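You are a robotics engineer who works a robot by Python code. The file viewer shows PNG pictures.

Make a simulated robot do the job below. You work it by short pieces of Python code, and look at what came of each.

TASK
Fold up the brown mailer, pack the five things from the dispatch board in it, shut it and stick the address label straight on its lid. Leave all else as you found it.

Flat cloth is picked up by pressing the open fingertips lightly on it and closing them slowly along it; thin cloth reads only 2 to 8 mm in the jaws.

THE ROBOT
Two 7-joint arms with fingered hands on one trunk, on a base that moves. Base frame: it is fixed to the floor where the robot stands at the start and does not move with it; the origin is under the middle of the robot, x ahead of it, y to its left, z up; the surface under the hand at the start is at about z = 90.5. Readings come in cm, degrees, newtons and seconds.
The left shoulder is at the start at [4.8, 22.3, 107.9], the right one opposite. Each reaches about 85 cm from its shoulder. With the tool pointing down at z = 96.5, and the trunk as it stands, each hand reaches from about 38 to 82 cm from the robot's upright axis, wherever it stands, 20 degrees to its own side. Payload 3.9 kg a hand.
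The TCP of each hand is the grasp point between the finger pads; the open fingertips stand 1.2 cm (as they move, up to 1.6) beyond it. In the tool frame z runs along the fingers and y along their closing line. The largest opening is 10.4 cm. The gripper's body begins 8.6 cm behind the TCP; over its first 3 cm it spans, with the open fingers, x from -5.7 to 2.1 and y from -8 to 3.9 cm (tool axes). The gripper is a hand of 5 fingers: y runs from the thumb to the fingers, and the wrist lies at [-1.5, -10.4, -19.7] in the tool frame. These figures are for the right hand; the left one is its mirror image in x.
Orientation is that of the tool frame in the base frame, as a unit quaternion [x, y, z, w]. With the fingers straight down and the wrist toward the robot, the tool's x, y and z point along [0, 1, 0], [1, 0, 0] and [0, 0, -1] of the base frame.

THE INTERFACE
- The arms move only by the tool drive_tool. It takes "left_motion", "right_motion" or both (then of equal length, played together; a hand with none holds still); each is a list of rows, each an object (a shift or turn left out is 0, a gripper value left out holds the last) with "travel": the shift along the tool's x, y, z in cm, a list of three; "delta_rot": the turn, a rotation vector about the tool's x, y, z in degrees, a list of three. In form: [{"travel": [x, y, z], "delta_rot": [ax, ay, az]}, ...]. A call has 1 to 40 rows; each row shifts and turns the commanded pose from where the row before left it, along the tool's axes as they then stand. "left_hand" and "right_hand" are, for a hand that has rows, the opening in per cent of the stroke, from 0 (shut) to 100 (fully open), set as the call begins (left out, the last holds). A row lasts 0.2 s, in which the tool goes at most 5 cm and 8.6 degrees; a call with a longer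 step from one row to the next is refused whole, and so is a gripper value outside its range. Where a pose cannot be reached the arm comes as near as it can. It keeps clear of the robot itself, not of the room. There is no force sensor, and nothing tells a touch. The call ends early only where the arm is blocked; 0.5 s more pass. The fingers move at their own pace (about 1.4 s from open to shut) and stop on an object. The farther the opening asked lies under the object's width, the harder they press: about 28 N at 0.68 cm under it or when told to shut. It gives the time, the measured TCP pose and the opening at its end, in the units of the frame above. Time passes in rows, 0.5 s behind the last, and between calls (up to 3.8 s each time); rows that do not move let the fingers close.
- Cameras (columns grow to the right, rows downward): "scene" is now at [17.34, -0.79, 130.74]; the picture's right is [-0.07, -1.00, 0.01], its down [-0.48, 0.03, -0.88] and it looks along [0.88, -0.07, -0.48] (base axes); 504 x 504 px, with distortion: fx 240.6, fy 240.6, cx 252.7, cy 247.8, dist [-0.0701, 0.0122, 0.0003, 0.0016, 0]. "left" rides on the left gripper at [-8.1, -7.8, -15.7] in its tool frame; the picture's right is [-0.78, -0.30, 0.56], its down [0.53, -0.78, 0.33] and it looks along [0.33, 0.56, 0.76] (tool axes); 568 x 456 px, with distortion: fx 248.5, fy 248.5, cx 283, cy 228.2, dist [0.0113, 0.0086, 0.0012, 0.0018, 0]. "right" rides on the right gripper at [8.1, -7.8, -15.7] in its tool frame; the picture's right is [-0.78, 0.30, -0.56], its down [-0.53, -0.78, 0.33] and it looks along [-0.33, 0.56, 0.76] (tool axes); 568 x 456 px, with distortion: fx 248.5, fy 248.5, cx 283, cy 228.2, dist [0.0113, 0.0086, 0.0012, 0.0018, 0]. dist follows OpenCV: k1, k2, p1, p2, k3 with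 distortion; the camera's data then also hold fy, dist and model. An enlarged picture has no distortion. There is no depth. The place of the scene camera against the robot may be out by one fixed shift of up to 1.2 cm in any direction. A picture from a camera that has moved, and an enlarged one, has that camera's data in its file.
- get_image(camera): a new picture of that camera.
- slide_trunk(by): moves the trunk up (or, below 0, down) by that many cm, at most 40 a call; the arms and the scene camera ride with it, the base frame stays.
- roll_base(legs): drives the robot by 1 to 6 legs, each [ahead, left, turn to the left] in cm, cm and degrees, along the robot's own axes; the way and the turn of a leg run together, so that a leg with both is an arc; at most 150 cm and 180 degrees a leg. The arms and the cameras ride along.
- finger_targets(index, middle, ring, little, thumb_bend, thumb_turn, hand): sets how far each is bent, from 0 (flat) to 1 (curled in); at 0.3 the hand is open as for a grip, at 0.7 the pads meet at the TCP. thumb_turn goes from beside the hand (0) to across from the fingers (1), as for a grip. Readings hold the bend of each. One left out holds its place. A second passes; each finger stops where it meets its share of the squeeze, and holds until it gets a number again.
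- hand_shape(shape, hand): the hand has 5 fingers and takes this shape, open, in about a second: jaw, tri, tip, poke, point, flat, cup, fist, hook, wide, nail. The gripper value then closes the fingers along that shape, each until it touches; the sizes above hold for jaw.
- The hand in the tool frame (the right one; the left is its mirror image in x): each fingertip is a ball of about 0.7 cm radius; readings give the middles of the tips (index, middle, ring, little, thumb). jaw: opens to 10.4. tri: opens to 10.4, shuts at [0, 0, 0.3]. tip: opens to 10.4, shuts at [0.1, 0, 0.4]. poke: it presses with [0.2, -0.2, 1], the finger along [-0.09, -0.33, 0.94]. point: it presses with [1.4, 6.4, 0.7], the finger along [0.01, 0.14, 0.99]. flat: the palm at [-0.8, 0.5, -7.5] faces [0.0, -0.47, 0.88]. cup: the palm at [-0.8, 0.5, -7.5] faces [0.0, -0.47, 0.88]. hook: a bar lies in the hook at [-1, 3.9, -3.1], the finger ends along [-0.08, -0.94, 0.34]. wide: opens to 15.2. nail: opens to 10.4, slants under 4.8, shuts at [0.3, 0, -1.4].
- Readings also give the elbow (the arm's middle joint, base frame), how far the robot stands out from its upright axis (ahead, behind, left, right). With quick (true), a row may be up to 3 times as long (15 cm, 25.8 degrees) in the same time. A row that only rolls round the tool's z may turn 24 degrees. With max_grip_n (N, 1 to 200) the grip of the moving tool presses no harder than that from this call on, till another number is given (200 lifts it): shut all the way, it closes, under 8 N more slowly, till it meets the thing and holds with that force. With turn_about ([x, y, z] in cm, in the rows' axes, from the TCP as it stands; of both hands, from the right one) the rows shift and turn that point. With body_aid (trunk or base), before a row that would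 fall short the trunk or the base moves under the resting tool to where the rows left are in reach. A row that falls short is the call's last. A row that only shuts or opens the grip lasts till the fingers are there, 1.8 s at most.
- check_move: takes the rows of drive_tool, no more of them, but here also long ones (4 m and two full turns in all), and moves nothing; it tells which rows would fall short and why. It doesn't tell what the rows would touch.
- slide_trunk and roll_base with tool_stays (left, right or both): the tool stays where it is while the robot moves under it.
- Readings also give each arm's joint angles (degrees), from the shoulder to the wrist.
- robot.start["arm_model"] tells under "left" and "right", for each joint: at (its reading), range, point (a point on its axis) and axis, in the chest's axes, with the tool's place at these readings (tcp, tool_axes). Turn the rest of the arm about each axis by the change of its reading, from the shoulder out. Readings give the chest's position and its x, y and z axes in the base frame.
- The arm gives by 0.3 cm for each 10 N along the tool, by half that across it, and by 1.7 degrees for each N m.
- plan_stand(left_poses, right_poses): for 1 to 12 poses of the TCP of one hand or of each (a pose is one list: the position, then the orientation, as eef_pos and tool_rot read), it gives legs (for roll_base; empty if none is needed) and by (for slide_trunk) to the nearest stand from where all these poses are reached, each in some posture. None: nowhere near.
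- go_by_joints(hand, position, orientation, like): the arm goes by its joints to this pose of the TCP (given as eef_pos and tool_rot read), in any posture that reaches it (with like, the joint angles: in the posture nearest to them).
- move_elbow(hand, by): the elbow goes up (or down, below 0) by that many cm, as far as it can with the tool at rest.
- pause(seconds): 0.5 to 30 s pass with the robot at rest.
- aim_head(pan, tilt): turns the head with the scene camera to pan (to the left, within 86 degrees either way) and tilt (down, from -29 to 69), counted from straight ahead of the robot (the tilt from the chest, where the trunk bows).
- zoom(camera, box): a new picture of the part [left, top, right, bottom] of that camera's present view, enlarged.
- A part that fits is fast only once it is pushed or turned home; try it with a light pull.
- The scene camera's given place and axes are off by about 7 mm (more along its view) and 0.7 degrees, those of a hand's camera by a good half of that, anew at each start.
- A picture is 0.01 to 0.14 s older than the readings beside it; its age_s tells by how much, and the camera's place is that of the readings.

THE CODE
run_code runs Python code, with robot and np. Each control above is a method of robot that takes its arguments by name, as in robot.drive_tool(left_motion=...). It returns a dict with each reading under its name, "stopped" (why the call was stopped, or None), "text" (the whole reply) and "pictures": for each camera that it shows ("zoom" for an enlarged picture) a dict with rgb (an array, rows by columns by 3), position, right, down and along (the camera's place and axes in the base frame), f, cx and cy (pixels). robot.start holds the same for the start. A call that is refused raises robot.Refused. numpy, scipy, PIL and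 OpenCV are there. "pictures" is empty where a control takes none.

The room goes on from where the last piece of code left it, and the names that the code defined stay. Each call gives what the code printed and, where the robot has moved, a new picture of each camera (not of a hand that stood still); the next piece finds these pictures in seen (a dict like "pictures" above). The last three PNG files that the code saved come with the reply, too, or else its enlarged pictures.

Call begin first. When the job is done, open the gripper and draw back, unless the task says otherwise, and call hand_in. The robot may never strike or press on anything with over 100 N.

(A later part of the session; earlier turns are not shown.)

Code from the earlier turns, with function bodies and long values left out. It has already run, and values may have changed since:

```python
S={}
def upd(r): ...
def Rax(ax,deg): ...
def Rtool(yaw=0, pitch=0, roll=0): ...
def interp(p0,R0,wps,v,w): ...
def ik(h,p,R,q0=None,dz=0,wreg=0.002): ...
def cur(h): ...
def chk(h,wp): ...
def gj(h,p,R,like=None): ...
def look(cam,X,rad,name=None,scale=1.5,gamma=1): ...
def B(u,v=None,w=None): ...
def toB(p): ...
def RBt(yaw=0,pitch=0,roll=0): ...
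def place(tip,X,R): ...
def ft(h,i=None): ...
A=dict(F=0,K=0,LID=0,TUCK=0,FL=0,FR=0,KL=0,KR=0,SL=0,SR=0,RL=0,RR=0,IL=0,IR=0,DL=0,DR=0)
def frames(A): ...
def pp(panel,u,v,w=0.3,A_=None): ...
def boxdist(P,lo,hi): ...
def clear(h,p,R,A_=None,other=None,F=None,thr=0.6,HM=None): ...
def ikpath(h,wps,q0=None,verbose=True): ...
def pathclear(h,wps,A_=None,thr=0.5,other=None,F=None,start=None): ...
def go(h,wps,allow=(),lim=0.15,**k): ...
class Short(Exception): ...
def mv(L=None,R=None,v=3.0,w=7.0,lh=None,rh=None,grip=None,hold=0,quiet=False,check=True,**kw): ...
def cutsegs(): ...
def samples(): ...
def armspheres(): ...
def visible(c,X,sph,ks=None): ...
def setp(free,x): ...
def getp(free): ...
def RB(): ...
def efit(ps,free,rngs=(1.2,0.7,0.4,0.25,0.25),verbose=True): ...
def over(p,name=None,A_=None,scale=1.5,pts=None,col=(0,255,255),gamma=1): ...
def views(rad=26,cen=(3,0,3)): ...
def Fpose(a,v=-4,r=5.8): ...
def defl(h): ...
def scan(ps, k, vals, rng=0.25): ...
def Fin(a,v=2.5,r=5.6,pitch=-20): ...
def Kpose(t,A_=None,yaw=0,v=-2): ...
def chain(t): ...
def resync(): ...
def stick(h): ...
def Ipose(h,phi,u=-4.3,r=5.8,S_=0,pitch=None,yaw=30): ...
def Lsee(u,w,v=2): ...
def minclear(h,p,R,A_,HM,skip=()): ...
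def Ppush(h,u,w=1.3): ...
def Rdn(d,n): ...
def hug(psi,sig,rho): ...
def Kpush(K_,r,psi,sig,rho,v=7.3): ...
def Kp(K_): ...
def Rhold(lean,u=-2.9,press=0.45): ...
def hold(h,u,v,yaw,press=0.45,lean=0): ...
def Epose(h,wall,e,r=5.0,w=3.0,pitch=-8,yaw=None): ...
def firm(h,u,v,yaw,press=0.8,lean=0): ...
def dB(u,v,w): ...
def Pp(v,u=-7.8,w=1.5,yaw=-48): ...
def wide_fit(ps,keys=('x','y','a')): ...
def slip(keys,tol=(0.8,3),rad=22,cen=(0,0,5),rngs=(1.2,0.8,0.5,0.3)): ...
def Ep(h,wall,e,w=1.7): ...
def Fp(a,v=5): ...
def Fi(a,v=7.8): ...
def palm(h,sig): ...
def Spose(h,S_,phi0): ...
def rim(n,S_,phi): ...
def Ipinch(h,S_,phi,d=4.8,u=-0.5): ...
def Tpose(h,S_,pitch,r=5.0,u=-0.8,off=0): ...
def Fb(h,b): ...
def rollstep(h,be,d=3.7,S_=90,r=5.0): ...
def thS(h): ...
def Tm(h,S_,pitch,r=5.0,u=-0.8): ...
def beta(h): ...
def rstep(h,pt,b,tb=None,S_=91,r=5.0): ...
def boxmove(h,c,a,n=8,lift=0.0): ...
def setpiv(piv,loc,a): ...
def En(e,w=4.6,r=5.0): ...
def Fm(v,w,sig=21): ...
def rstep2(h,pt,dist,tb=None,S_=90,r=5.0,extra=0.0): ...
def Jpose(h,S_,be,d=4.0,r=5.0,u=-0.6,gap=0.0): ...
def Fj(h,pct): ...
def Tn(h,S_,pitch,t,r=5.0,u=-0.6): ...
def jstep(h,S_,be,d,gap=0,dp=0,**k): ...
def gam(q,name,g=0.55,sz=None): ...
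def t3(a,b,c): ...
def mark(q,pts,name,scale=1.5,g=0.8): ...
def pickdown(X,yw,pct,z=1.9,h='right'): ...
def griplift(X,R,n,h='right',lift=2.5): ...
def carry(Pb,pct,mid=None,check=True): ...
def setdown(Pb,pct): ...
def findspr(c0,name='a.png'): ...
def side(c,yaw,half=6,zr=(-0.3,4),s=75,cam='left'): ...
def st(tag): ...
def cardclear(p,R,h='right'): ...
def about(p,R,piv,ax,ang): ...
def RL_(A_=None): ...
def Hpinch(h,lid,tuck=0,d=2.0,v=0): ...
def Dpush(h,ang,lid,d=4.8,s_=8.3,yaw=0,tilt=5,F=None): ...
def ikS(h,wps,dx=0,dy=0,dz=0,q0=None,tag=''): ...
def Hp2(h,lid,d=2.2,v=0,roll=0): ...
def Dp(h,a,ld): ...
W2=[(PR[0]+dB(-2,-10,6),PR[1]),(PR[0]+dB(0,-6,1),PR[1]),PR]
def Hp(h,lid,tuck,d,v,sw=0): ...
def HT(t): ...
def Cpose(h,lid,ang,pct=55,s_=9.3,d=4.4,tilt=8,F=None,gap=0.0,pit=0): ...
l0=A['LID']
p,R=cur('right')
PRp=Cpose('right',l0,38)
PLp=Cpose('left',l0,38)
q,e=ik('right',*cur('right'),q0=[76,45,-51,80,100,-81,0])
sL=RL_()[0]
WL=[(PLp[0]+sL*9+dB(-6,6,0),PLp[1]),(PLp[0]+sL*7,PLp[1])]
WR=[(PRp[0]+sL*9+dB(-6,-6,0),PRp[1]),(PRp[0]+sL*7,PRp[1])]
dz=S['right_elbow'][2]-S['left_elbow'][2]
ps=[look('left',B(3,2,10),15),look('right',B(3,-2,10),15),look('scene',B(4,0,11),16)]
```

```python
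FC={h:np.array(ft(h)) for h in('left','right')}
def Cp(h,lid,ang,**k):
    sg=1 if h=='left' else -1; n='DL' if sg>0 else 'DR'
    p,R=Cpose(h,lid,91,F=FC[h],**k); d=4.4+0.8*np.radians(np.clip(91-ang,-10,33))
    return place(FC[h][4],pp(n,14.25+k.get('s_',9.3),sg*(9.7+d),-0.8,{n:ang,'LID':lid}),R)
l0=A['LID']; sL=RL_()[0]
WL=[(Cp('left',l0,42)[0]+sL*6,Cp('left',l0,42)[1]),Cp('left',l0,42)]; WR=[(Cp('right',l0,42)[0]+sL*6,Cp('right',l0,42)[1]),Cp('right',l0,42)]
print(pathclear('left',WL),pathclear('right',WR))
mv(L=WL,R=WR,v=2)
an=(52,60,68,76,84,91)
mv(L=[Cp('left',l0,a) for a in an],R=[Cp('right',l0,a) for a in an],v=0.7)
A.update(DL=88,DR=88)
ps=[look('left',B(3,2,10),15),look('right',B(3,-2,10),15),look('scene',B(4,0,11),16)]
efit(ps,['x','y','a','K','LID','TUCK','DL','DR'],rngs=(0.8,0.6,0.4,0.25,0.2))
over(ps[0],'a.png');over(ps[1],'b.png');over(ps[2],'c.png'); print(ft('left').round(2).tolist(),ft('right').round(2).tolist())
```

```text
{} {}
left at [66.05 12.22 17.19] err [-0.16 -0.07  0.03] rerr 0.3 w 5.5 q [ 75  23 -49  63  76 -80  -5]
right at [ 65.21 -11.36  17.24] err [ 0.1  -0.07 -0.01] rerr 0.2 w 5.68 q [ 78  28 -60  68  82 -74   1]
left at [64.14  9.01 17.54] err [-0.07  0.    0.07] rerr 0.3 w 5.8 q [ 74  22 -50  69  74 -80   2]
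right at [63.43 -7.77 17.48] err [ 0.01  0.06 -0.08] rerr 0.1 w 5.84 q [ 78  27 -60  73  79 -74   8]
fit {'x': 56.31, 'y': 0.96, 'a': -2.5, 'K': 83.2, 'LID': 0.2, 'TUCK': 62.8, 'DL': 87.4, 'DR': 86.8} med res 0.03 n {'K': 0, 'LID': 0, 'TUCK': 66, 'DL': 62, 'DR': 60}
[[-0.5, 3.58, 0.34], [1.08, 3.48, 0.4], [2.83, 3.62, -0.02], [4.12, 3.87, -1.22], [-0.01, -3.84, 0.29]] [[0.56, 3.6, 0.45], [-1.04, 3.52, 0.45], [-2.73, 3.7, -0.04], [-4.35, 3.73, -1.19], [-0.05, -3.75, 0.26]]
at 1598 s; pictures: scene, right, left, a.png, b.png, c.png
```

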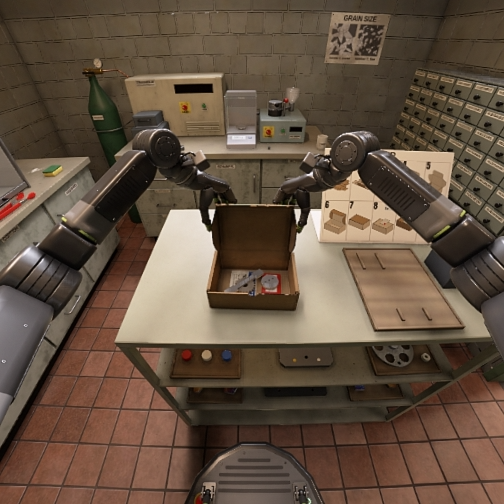

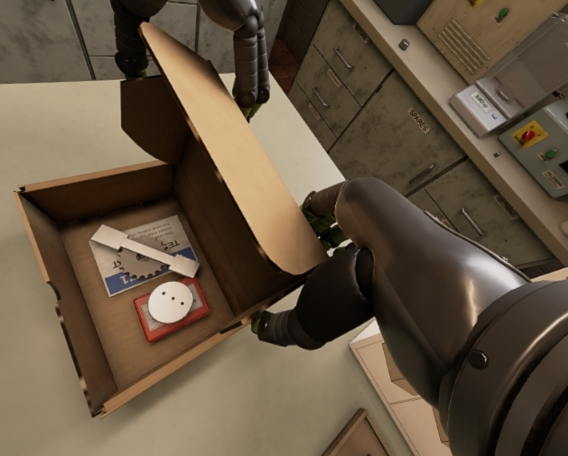

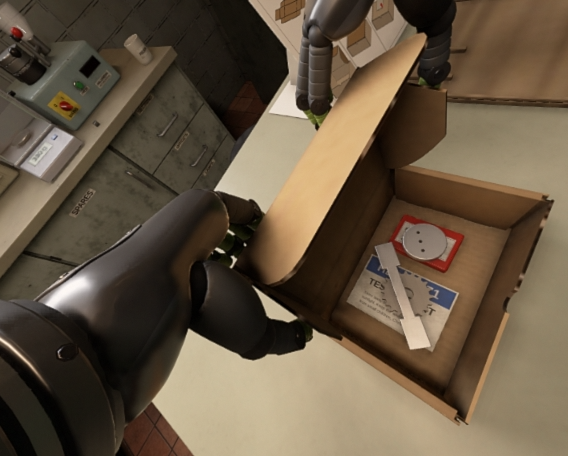

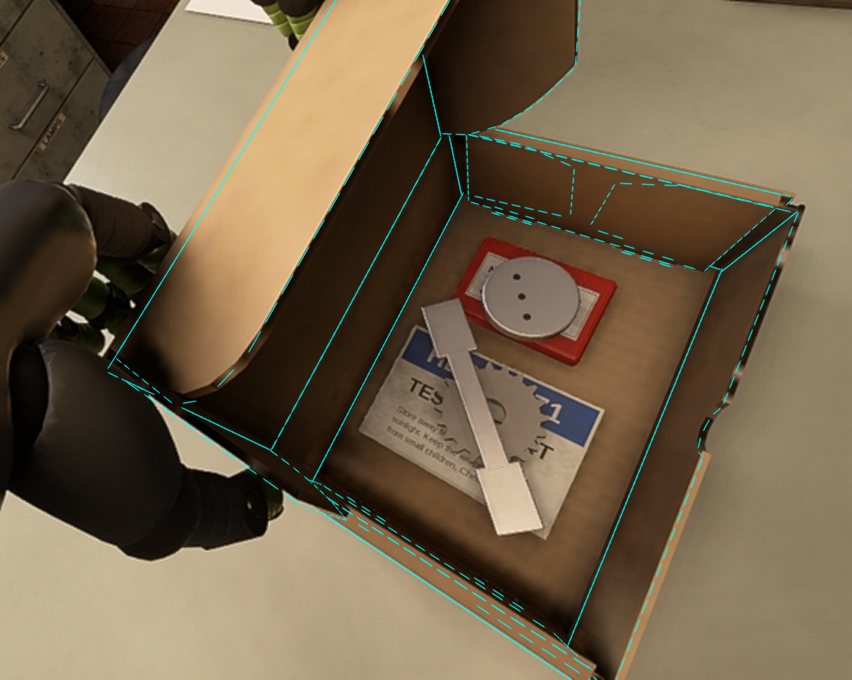

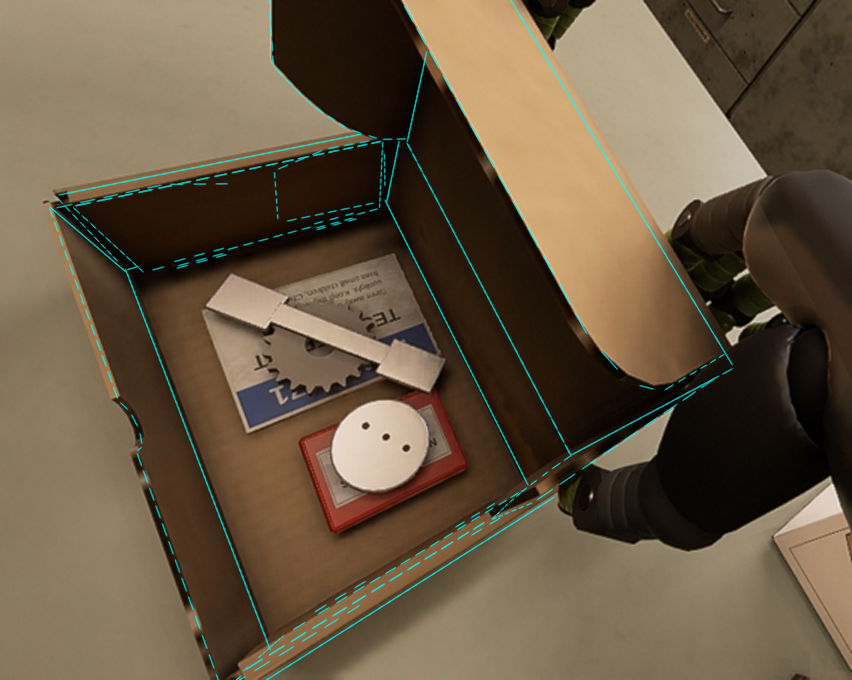

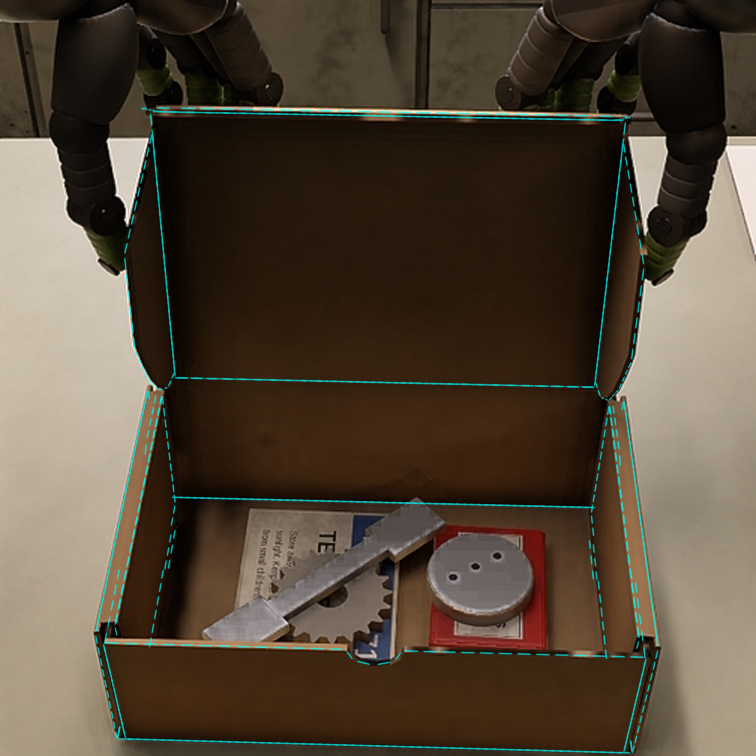

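```python
K0=85.6; A['K']=K0
def Cboth(tot,ang,K=None):
    A['K']=K or A['K']; return Cp('left',tot-A['K'],ang),Cp('right',tot-A['K'],ang)
def cmove(seq,**k):
    W=[Cboth(*s) for s in seq]; return mv(L=[w[0] for w in W],R=[w[1] for w in W],v=0.8,w=3,**k)
def cfit(keys=('x','y','a','K','LID','TUCK','DL','DR'),cen=(2,0,9),save=True):
    global ps
    ps=[look('left',B(cen[0],2,cen[2]),14),look('right',B(cen[0],-2,cen[2]),14),look('scene',B(*cen),16)]
    efit(ps,list(keys),rngs=(0.8,0.6,0.4,0.25,0.2))
    if save: over(ps[0],'a.png',gamma=0.7);over(ps[1],'b.png',gamma=0.7);over(ps[2],'c.png',gamma=0.7)
cmove([(81,94,K0),(83,97,K0),(88,97,86),(93,97,86.5),(98,97,87),(103,97,87)])
A.update(LID=16,DL=92,DR=92); cfit(); print(ft('left').round(2).tolist(),ft('right').round(2).tolist())
```

```text
left at [59.98  8.68 16.7 ] err [-0.24 -0.09 -0.04] rerr 0.4 w 5.66 q [ 62  36 -50 102  57 -64  14]
right at [59.38 -7.16 16.85] err [-0.1   0.    0.02] rerr 0.4 w 5.69 q [ 69  39 -61 104  56 -60  23]
fit {'x': 56.34, 'y': 0.89, 'a': -2.3, 'K': 87.8, 'LID': 15.0, 'TUCK': 65.5, 'DL': 92.6, 'DR': 93.6} med res 0.04 n {'K': 0, 'LID': 0, 'TUCK': 62, 'DL': 52, 'DR': 49}
[[-0.57, 3.54, 0.46], [1.08, 3.48, 0.4], [2.83, 3.62, -0.02], [4.12, 3.87, -1.22], [0.0, -3.71, 0.36]] [[0.54, 3.51, 0.38], [-1.04, 3.52, 0.45], [-2.73, 3.7, -0.04], [-4.35, 3.73, -1.19], [-0.05, -3.68, 0.29]]
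at 1601 s; pictures: scene, right, left, a.png, b.png, c.png
```

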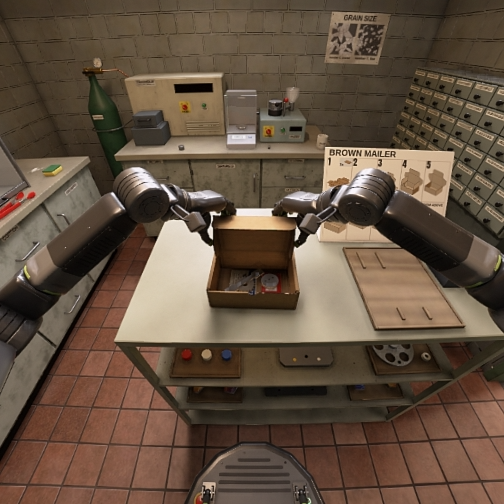

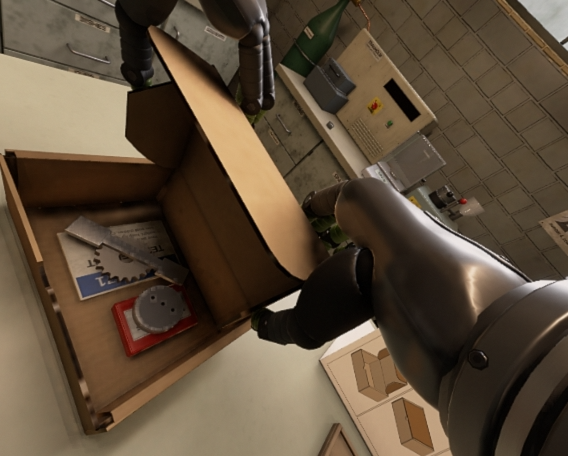

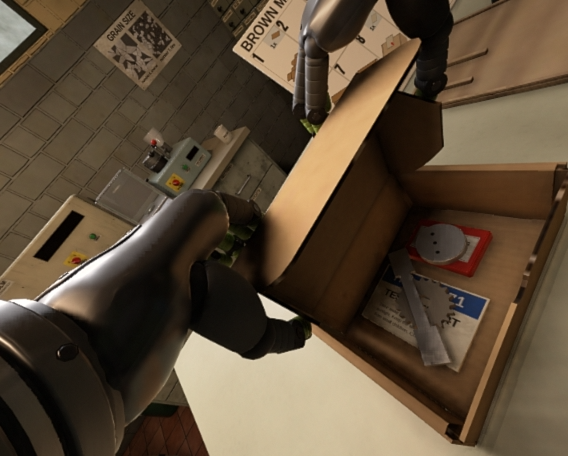

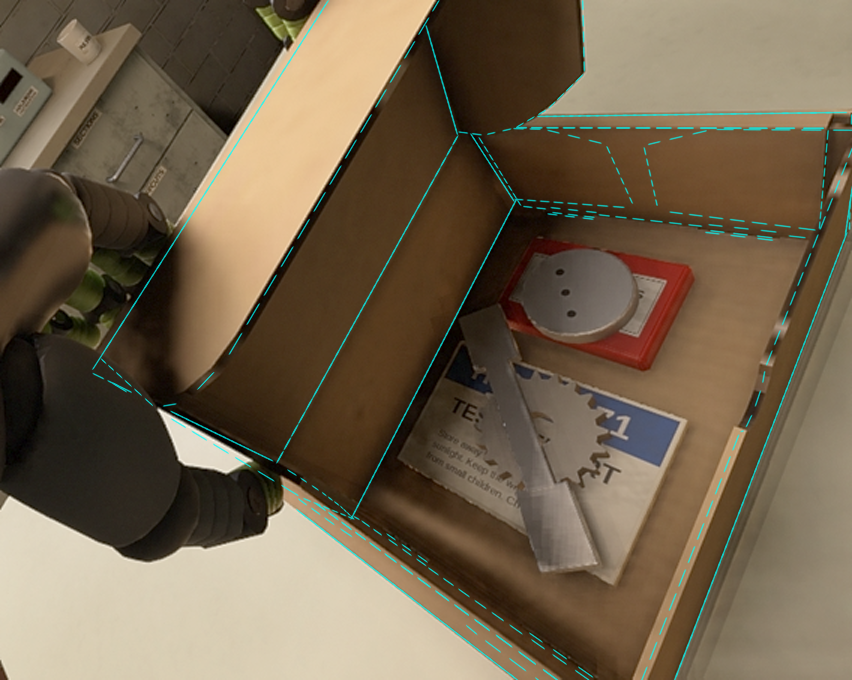

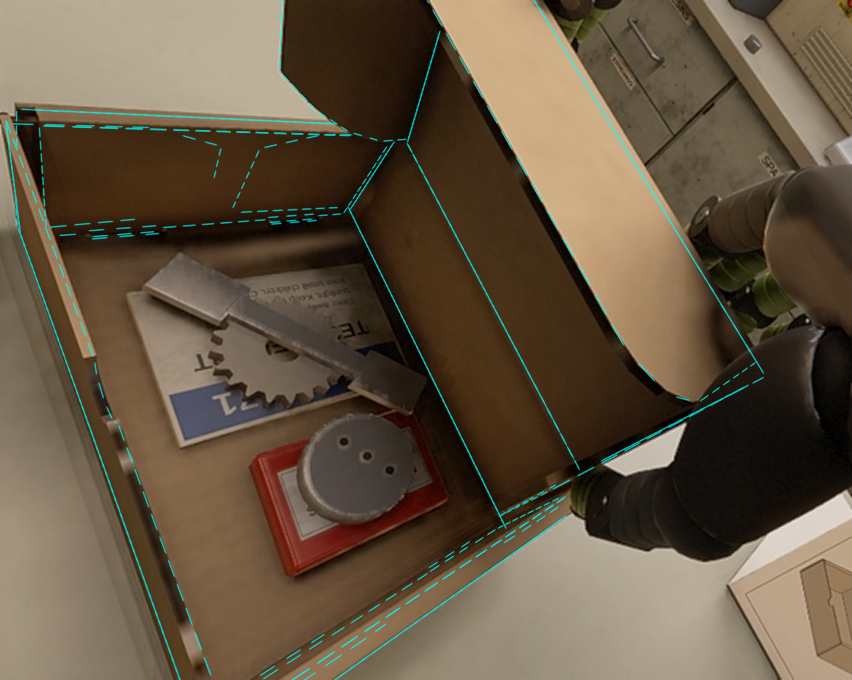

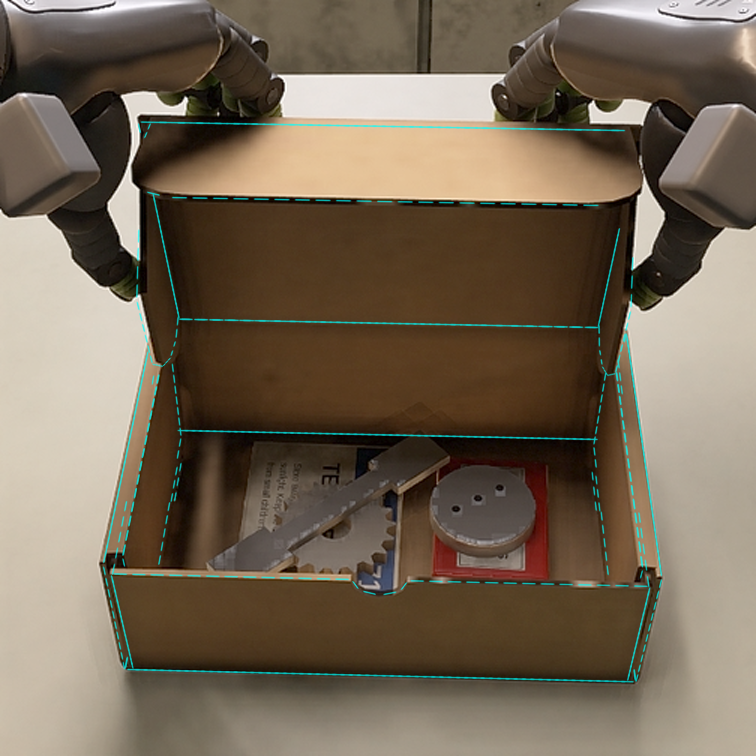

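```python
cmove([(t,96,88) for t in(107,111,115,119,123)])
A.update(LID=35); cfit(cen=(1,0,9)); print(ft('left').round(2).tolist(),ft('right').round(2).tolist())
```

```text
left at [57.09  8.87 14.8 ] err [-0.06 -0.03 -0.1 ] rerr 0.3 w 5.65 q [ 47  42 -49 119  30 -51  21]
right at [56.52 -7.25 14.92] err [ 0.07 -0.07 -0.04] rerr 0.3 w 4.5 q [ 55  44 -60 120  24 -51  33]
fit {'x': 56.35, 'y': 0.85, 'a': -2.2, 'K': 90.2, 'LID': 31.1, 'TUCK': 68.2, 'DL': 90.3, 'DR': 89.0} med res 0.04 n {'K': 0, 'LID': 0, 'TUCK': 73, 'DL': 47, 'DR': 36}
[[-0.57, 3.54, 0.46], [1.08, 3.48, 0.4], [2.83, 3.62, -0.02], [4.12, 3.87, -1.22], [-0.14, -3.79, 0.27]] [[0.55, 3.17, 0.4], [-1.08, 2.79, 0.4], [-2.72, 2.66, -0.02], [-4.27, 2.79, -1.21], [0.01, -2.67, 0.26]]
at 1604 s; pictures: scene, right, left, a.png, b.png, c.png
```

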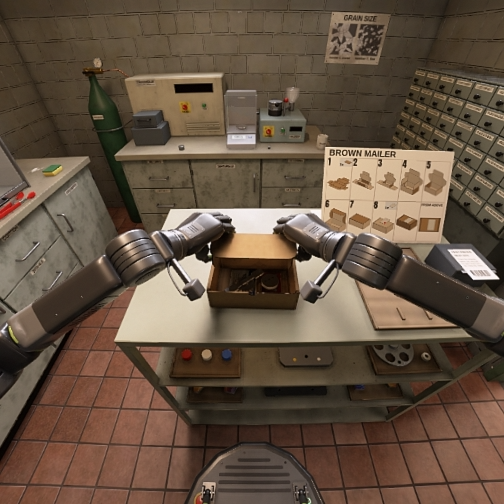

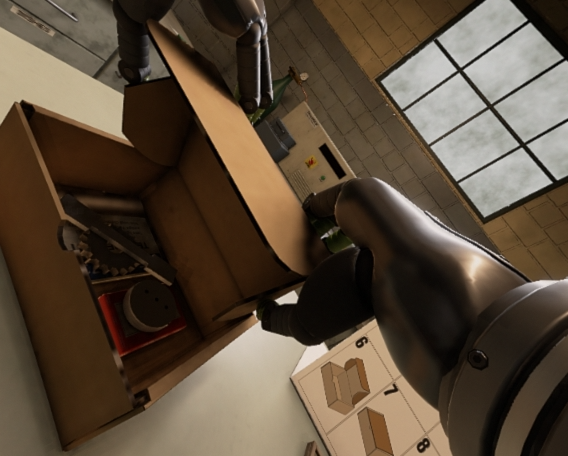

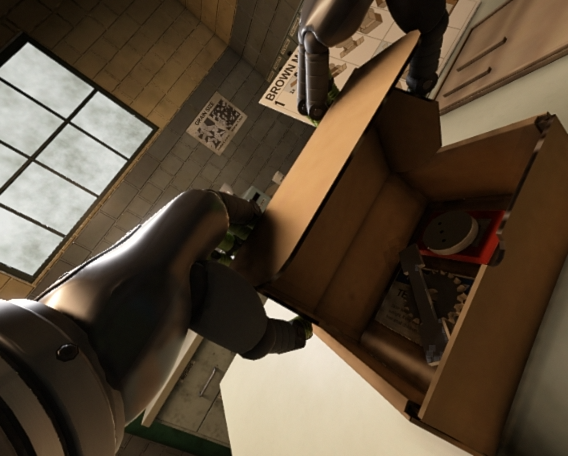

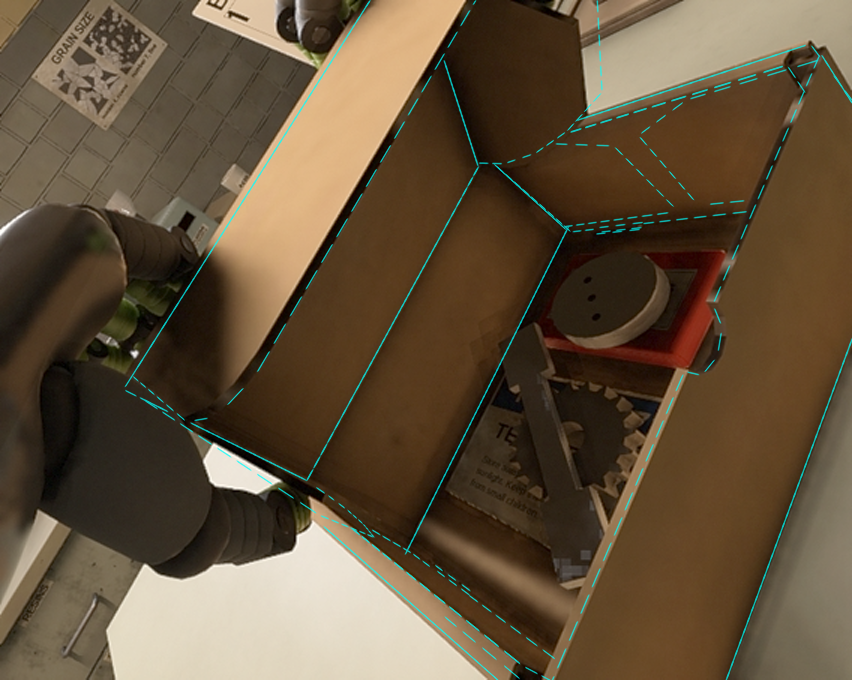

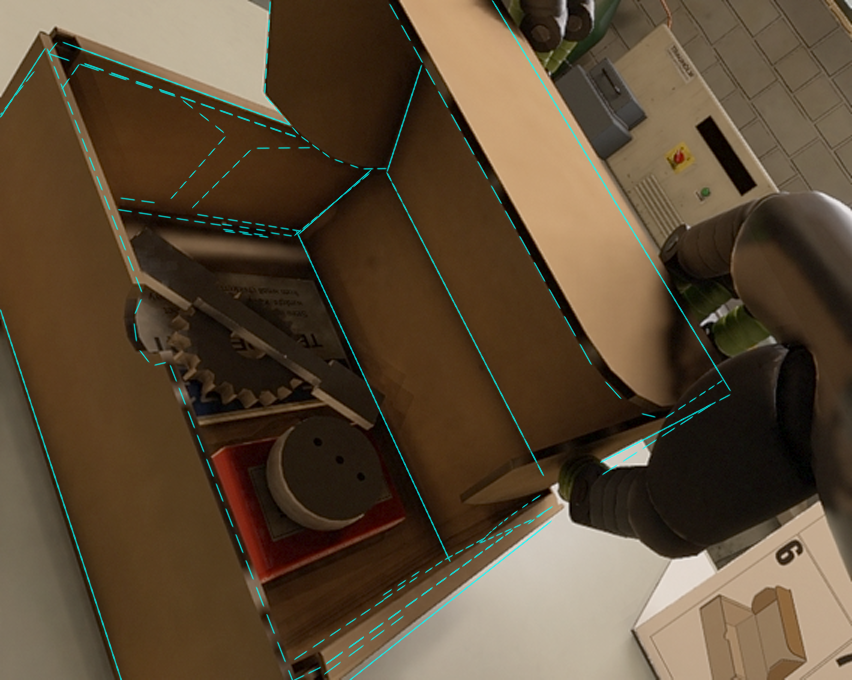

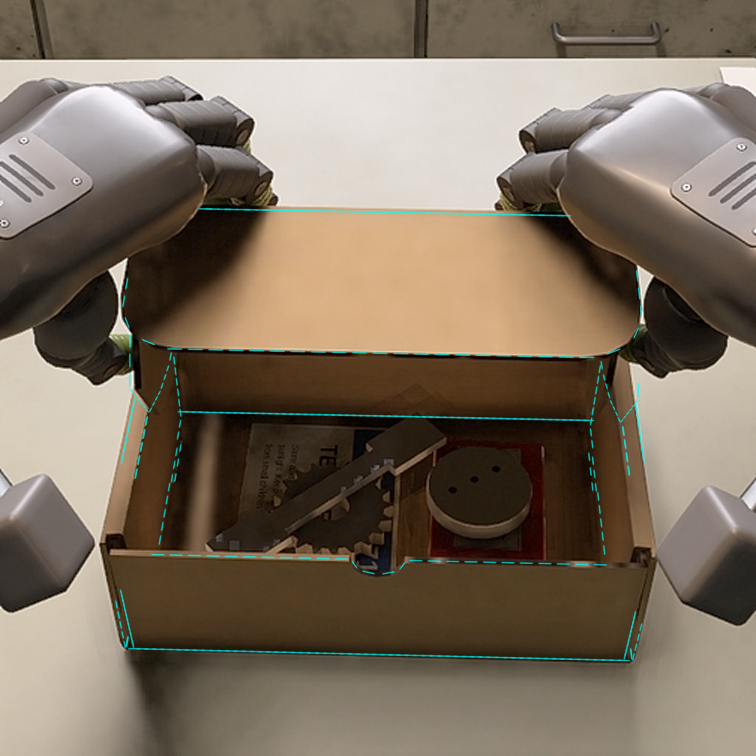

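```python
cmove([(t,94,89.5) for t in(124,127,131,135,139)],rh=56)
A.update(LID=49.5,DR=90); cfit(cen=(0,0,8)); print(ft('left').round(2).tolist(),ft('right').round(2).tolist())
```

```text
left at [55.1   9.14 12.84] err [-0.1   0.05  0.08] rerr 0.3 w 4.19 q [ 29  41 -44 123   2 -37  24]
right at [54.48 -7.24 12.74] err [ 0.    0.05 -0.07] rerr 0.1 w 4.48 q [ 38  45 -57 125  -9 -42  40]
fit {'x': 56.21, 'y': 0.89, 'a': -2.5, 'K': 89.0, 'LID': 51.6, 'TUCK': 65.9, 'DL': 92.0, 'DR': 94.4} med res 0.02 n {'K': 0, 'LID': 0, 'TUCK': 74, 'DL': 46, 'DR': 44}
[[-0.55, 2.87, 0.45], [1.09, 2.68, 0.35], [2.79, 2.48, -0.02], [4.31, 2.52, -1.2], [0.11, -3.03, 0.31]] [[0.55, 3.17, 0.4], [-1.09, 2.78, 0.45], [-2.72, 2.38, 0.08], [-4.16, 2.62, -1.17], [-0.12, -3.02, 0.3]]
at 1607 s; pictures: scene, right, left, a.png, b.png, c.png
```

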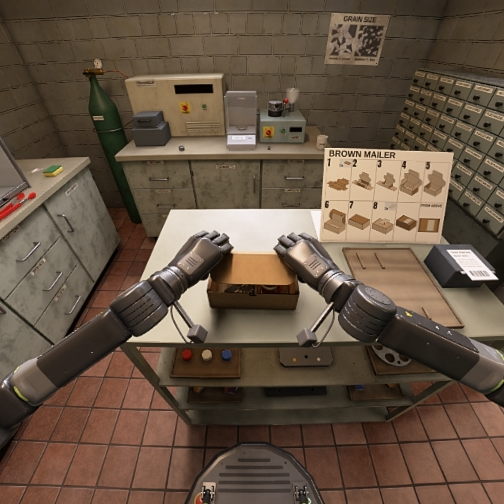

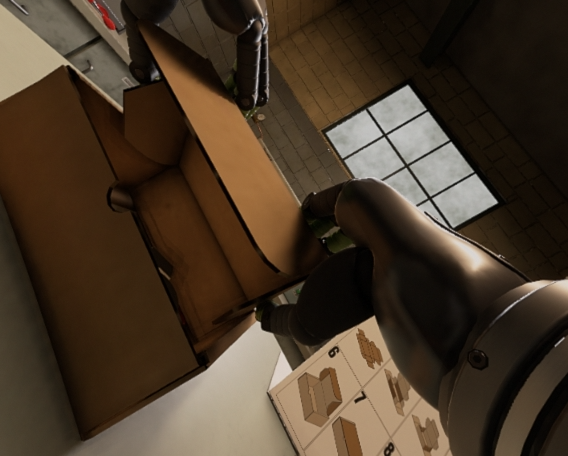

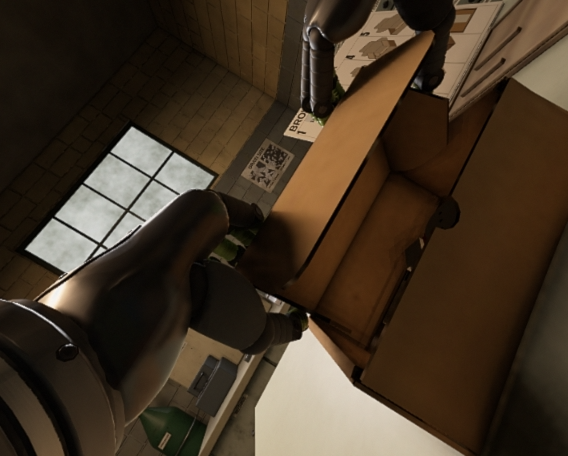

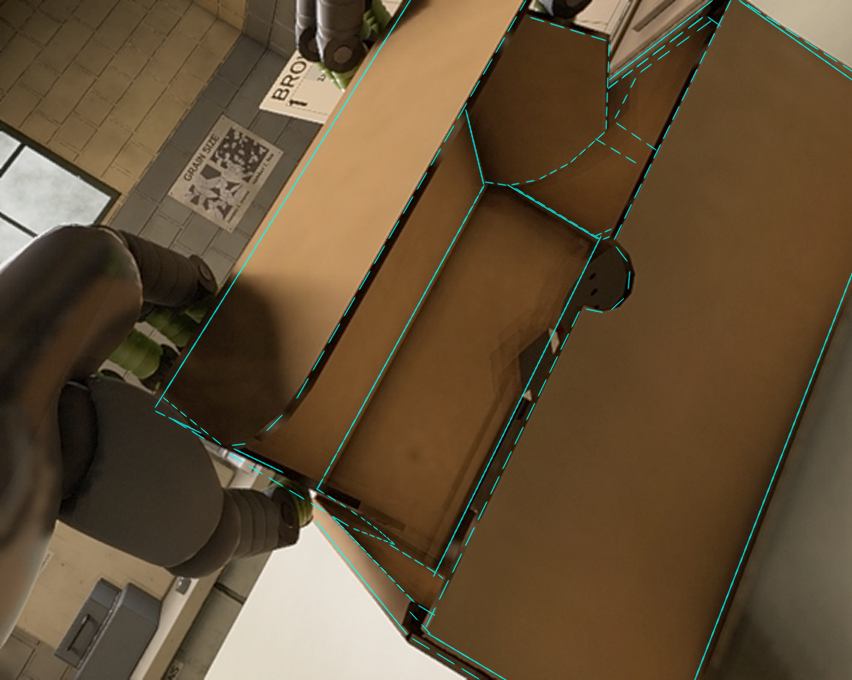

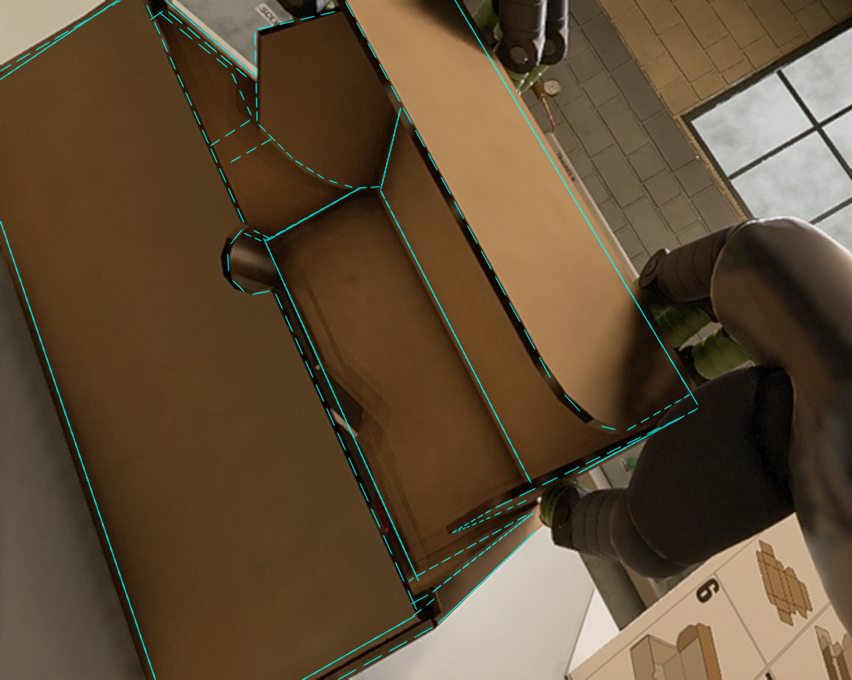

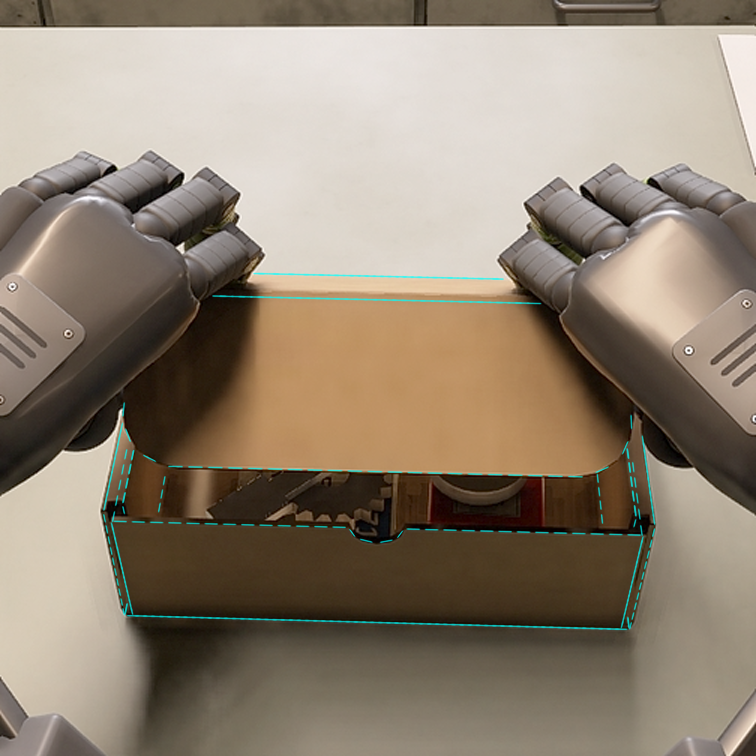

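```python
cmove([(t,90,89) for t in(137,134)],quiet=True)
cmove([(t,88,89) for t in(131,127,123)],lh=72,rh=72,grip=200,hold=2)
sL=RL_({'LID':123-89})[0]
pl,Rl=cur('left'); pr_,Rr_=cur('right')
nL=RL_({'LID':123-89})[2]
mv(L=[(pl+nL*1.5+dB(0,1,0),Rl),(pl+nL*2+sL*7+dB(0,4,0),Rl),(pl+nL*4+sL*6+dB(0,12,0),Rl)],R=[(pr_+nL*1.5+dB(0,-1,0),Rr_),(pr_+nL*2+sL*7+dB(0,-4,0),Rr_),(pr_+nL*4+sL*6+dB(0,-12,0),Rr_)],v=1.5)
ps=views(18,(0,0,9)); scan(ps,'LID',np.arange(10,60,1.)); cfit(cen=(0,0,9))
```

```text
left at [56.93  9.59 15.05] err [-0.03  0.07  0.15] rerr 0.4 w 7.63 q [ 46  43 -49 119  30 -49  21]
right at [56.09 -7.84 14.81] err [-0.06 -0.05 -0.16] rerr 0.4 w 7.34 q [ 54  46 -60 121  24 -50  33]
left at [57.6  21.54 21.93] err [ 0.04  0.04 -0.18] rerr 0.5 w 7.63 q [ 53  63 -44 117  61 -40   6]
right at [ 55.73 -19.75  22.17] err [ 0.01  0.02 -0.01] rerr 0.2 w 7.34 q [ 62  67 -56 122  53 -39  18]
fit {'x': 56.25, 'y': 0.95, 'a': -2.5, 'K': 93.0, 'LID': 31.3, 'TUCK': 71.8, 'DL': 87.6, 'DR': 87.2} med res 0.02 n {'K': 0, 'LID': 0, 'TUCK': 80, 'DL': 49, 'DR': 50}
at 1614 s; pictures: scene, right, left, a.png, b.png, c.png
```

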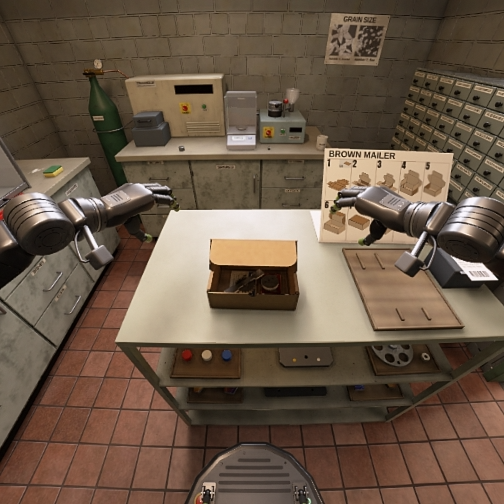

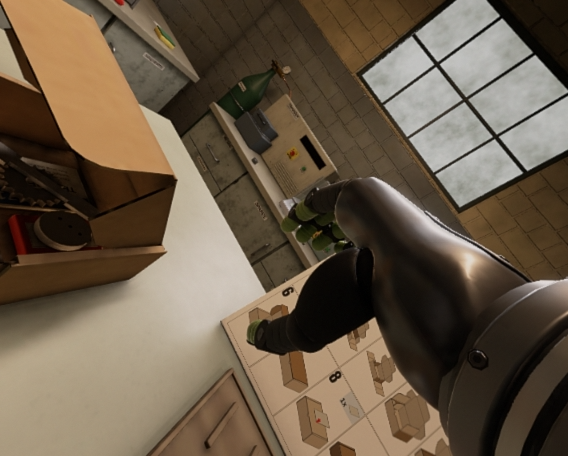

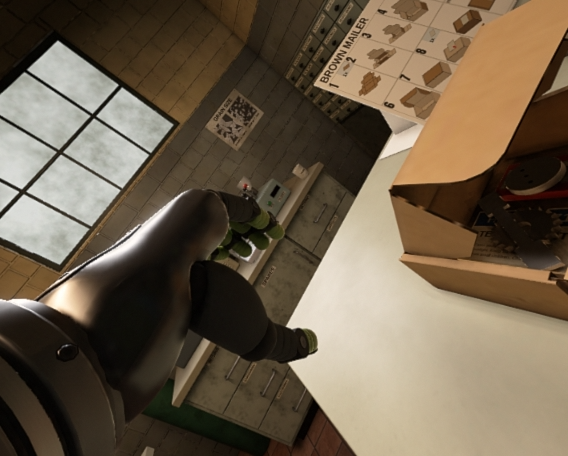

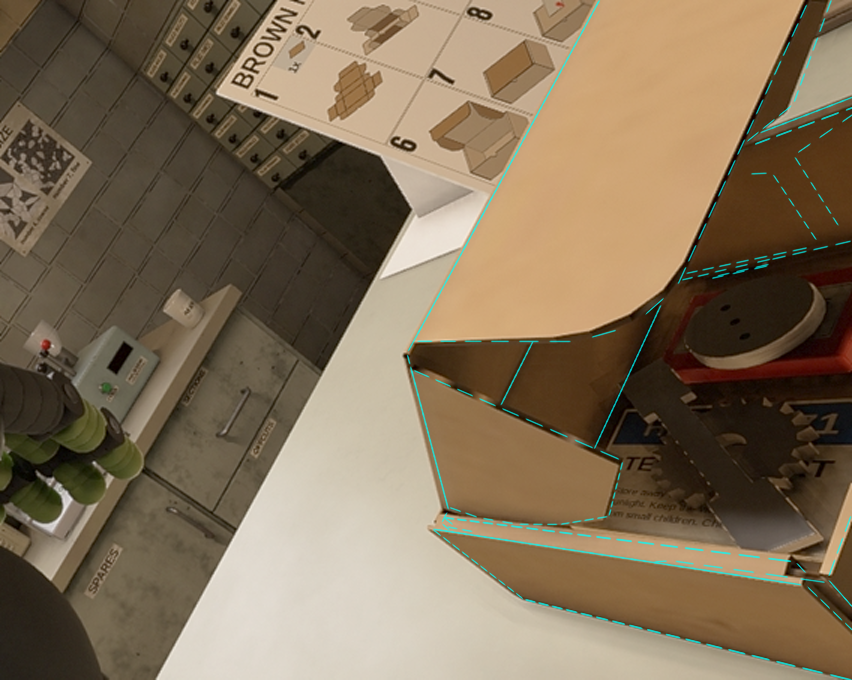

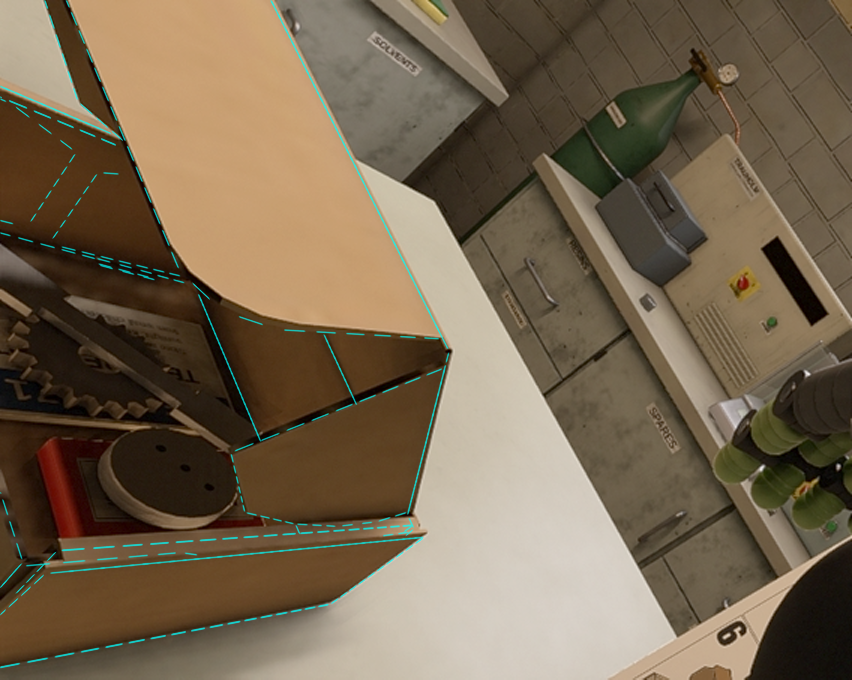

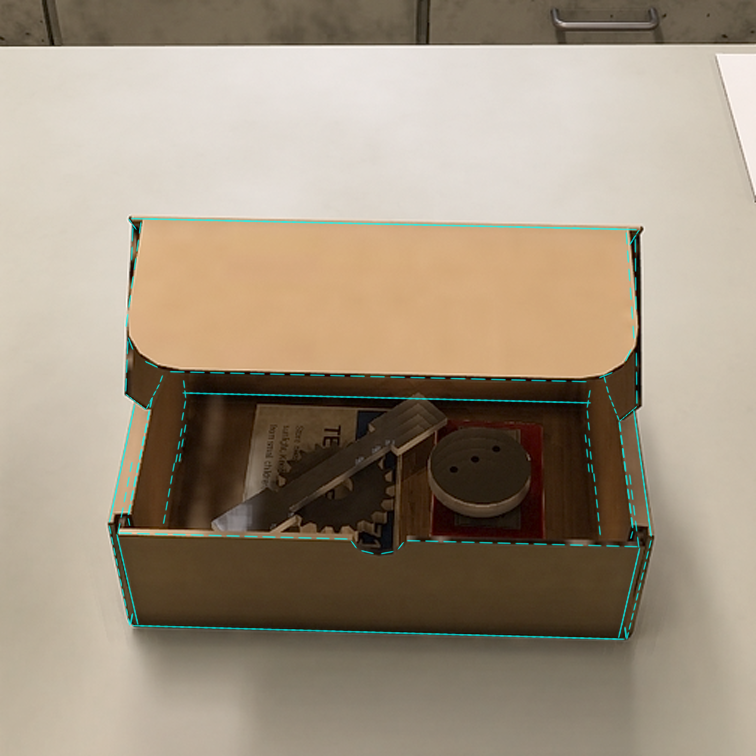

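```python
from scipy.optimize import brentq
def Gpose(tot,th,K=None,pct=70,d=3.6,gap=1.0,v=0,F=None,off=0.8):
    A_={'K':K or A['K']}; A_['LID']=tot-A_['K']; A_['TUCK']=th; F=Fj('right',pct) if F is None else F
    X=pp('TUCK',27.75+d,v,-off,A_); T=frames({**A,**A_})['LID']
    def f(ph):
        p,R=place(F[4],X,RBt(0,ph)); return ((toB(p+R@F[1])-T[:3,3])@T[:3,:3])[2]+0.7+gap
    e=180-tot; ph=brentq(f,-e+5,-e+80); return place(F[4],X,RBt(0,ph)),ph,A_
def Bstop(w=4.5,tilt=22,yaw=-90,u=7.97,v=0.3):
    R=RB()@Rax([0,1,0],tilt)@Rtool(yaw); return place(Fj('left',0)[0],B(u,v,w),R)
for yaw,tilt in((-90,22),(-90,12),(-75,22),(-105,22)):
    PB=Bstop(yaw=yaw,tilt=tilt); ikS('left',[PB],tag=str((yaw,tilt)))
    P,ph,A_=Gpose(124.3,72); print(clear('left',*PB,other=P,F=Fj('left',0),thr=1.5))
PB=Bstop()
G=[(124.3,66,93),(124.3,72,93),(132,82,91),(140,92,89),(148,100,88),(155,103,88),(160,102,88),(166,99,88),(170,96,88)]
for g in G:
    P,ph,A_=Gpose(*g); Tt=toB(pp('TUCK',34.25,0,0,A_)); print(g,round(ph),'tip',Tt,'thumb',toB(P[0]+P[1]@Fj('right',70)[4]),clear('right',*P,A_,other=PB,F=Fj('right',70),thr=0.9))
ikS('right',[Gpose(*g)[0] for g in G])
```

```text
(-90, 22) left worst 5.42 q0 [ 79.  -7. -41.   7.  79. -91. -73.] q1 [ 79.  -7. -41.   7.  79. -91. -73.]
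{'K:f0': 1.0, 'K:t0': 0.4, 'K:t4': 0.9, 'K:th': 1.5, 'LID:f0': 1.5}
(-90, 12) left worst 2.68 q0 [ 79.  -7. -39.   7.  75. -86. -78.] q1 [ 79.  -7. -39.   7.  75. -86. -78.]
{'K:f0': 0.7, 'K:t0': 0.4, 'K:t4': 0.9, 'K:th': 1.2, 'LID:f0': 1.0, 'LID:t0': 1.4}
(-75, 22) left worst 3.09 q0 [ 79.  -7. -40.   7.  75. -85. -61.] q1 [ 79.  -7. -40.   7.  75. -85. -61.]
{'K:f0': 1.3, 'K:t0': 0.4, 'K:t4': 0.5, 'K:th': 0.8, 'LID:t4': 1.3, 'LID:th': 1.1}
(-105, 22) left worst 7.77 q0 [ 79.  -7. -42.   7.  82. -97. -86.] q1 [ 79.  -7. -42.   7.  82. -97. -86.]
{'K:f0': 0.7, 'K:t0': 0.4, 'K:t4': 1.2, 'LID:f0': 1.1, 'LID:t0': 1.3}
(124.3, 66, 93) -22 tip [-7.46 -0.   17.58] thumb [-4.75 -0.   18.88] {'TUCK:t4': 0.0}
(124.3, 72, 93) -20 tip [-7.32 -0.   16.91] thumb [-4.76  0.   18.49] {'TUCK:t4': 0.0}
(132, 82, 91) -10 tip [-7.68  0.   13.97] thumb [-5.73 -0.   16.26] {'TUCK:t4': 0.0}
(140, 92, 89) 0 tip [-7.38 -0.   11.1 ] thumb [-6.23 -0.   13.87] {'TUCK:t4': 0.0}
(148, 100, 88) 8 tip [-6.82 -0.    8.63] thumb [-6.47  0.   11.62] {'TUCK:t4': 0.0}
(155, 103, 88) 15 tip [-6.53 -0.    6.82] thumb [-6.71 -0.    9.83] {'TUCK:t4': 0.0}
(160, 102, 88) 20 tip [-6.53  0.    5.65] thumb [-6.92  0.    8.63] {'TUCK:t4': 0.0}
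(166, 99, 88) 26 tip [-6.61  0.    4.25] thumb [-7.15 -0.    7.21] {'F:t4': 0.1, 'TUCK:t4': 0.0}
(170, 96, 88) 30 tip [-6.69 -0.    3.32] thumb [-7.29 -0.    6.26] {'F:t4': -0.8, 'TUCK:t4': 0.0}
 right worst 0.0 q0 [  85.   10.  -69.   75.   66. -101.   61.] q1 [ 72.  18. -96. 114.   3. -98.  97.]
at 1614 s; pictures: none, as the robot has not moved
```

```python
P0=Gpose(124.3,66,93)[0]
for dz in(-8,-14):
  for yaw,tilt,rl in((-90,10,0),(-90,10,25),(-90,15,40),(-75,20,30),(-100,10,30)):
    R=RB()@Rax([0,1,0],tilt)@Rax([1,0,0],-rl)@Rtool(yaw); PB=place(Fj('left',0)[0],B(7.97,0.3,4.5),R)
    ikS('left',[PB],dz=dz,tag=str((dz,yaw,tilt,rl))); print('    ',clear('left',*PB,other=P0,F=Fj('left',0),thr=1.0),toB(PB[0]+R@[1.5,-10.4,-19.7]))
  ikS('right',[Gpose(*g)[0] for g in G],dz=dz)
```

```text
(-8, -90, 10, 0) left worst 1.61 q0 [ 86.  -7. -38.   7.  75. -92. -75.] q1 [ 86.  -7. -38.   7.  75. -92. -75.]
     {'K:f0': 0.6, 'K:t0': 0.4, 'K:t4': 0.9, 'LID:f0': 0.9} [13.52 11.45 23.91]
(-8, -90, 10, 25) left worst 0.6 q0 [ 80.  -1. -25.   8.  87. -90. -83.] q1 [ 80.  -1. -25.   8.  87. -90. -83.]
     {'K:f0': 0.7, 'K:t0': 0.4, 'K:t4': 0.8, 'K:th': 0.8, 'LID:f0': 0.9} [12.38 18.89 17.42]
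(-8, -90, 15, 40) left worst 1.13 q0 [ 75.   1. -18.   7.  94. -90. -84.] q1 [ 75.   1. -18.   7.  94. -90. -84.]
     {'K:f0': 0.9, 'K:t0': 0.4, 'K:t4': 0.6, 'K:th': 0.6} [12.12 21.75 11.89]
(-8, -75, 20, 30) left worst 0.02 q0 [ 74.   2. -27.  18.  91. -85. -58.] q1 [ 74.   2. -27.  18.  91. -85. -58.]
     {'K:t0': 0.4, 'K:t4': 0.0, 'K:th': 0.0, 'LID:th': 0.7} [11.18 20.14 15.82]
(-8, -100, 10, 30) left worst 2.08 q0 [ 79.  -1. -23.   7.  90. -94. -93.] q1 [ 79.  -1. -23.   7.  90. -94. -93.]
     {'K:f0': 0.5, 'K:t0': 0.4, 'LID:f0': 0.7, 'LID:t0': 1.0} [14.01 19.53 15.7 ]
 right worst 0.0 q0 [  94.    7.  -67.   70.   71. -106.   59.] q1 [  82.   18.  -91.  119.   15. -102.   94.]
(-14, -90, 10, 0) left worst 1.74 q0 [ 92.  -7. -37.   7.  76. -96. -72.] q1 [ 92.  -7. -37.   7.  76. -96. -72.]
     {'K:f0': 0.6, 'K:t0': 0.4, 'K:t4': 0.9, 'LID:f0': 0.9} [13.52 11.45 23.91]
(-14, -90, 10, 25) left worst 0.23 q0 [ 85.  -1. -25.   8.  87. -93. -78.] q1 [ 85.  -1. -25.   8.  87. -93. -78.]
     {'K:f0': 0.7, 'K:t0': 0.4, 'K:t4': 0.8, 'K:th': 0.8, 'LID:f0': 0.9} [12.38 18.89 17.42]
(-14, -90, 15, 40) left worst 0.35 q0 [ 80.   1. -17.   8.  94. -93. -78.] q1 [ 80.   1. -17.   8.  94. -93. -78.]
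     {'K:f0': 0.9, 'K:t0': 0.4, 'K:t4': 0.6, 'K:th': 0.6} [12.12 21.75 11.89]
(-14, -75, 20, 30) left worst 0.01 q0 [ 76.   5. -30.  26.  94. -87. -49.] q1 [ 76.   5. -30.  26.  94. -87. -49.]
     {'K:t0': 0.4, 'K:t4': 0.0, 'K:th': 0.0, 'LID:th': 0.7} [11.18 20.14 15.82]
(-14, -100, 10, 30) left worst 1.6 q0 [ 84.  -1. -23.   7.  90. -96. -88.] q1 [ 84.  -1. -23.   7.  90. -96. -88.]
     {'K:f0': 0.5, 'K:t0': 0.4, 'LID:f0': 0.7, 'LID:t0': 1.0} [14.01 19.53 15.7 ]
 right worst 0.0 q0 [ 100.    5.  -65.   63.   73. -110.   56.] q1 [  88.   18.  -86.  119.   23. -104.   91.]
at 1614 s; pictures: none, as the robot has not moved
```

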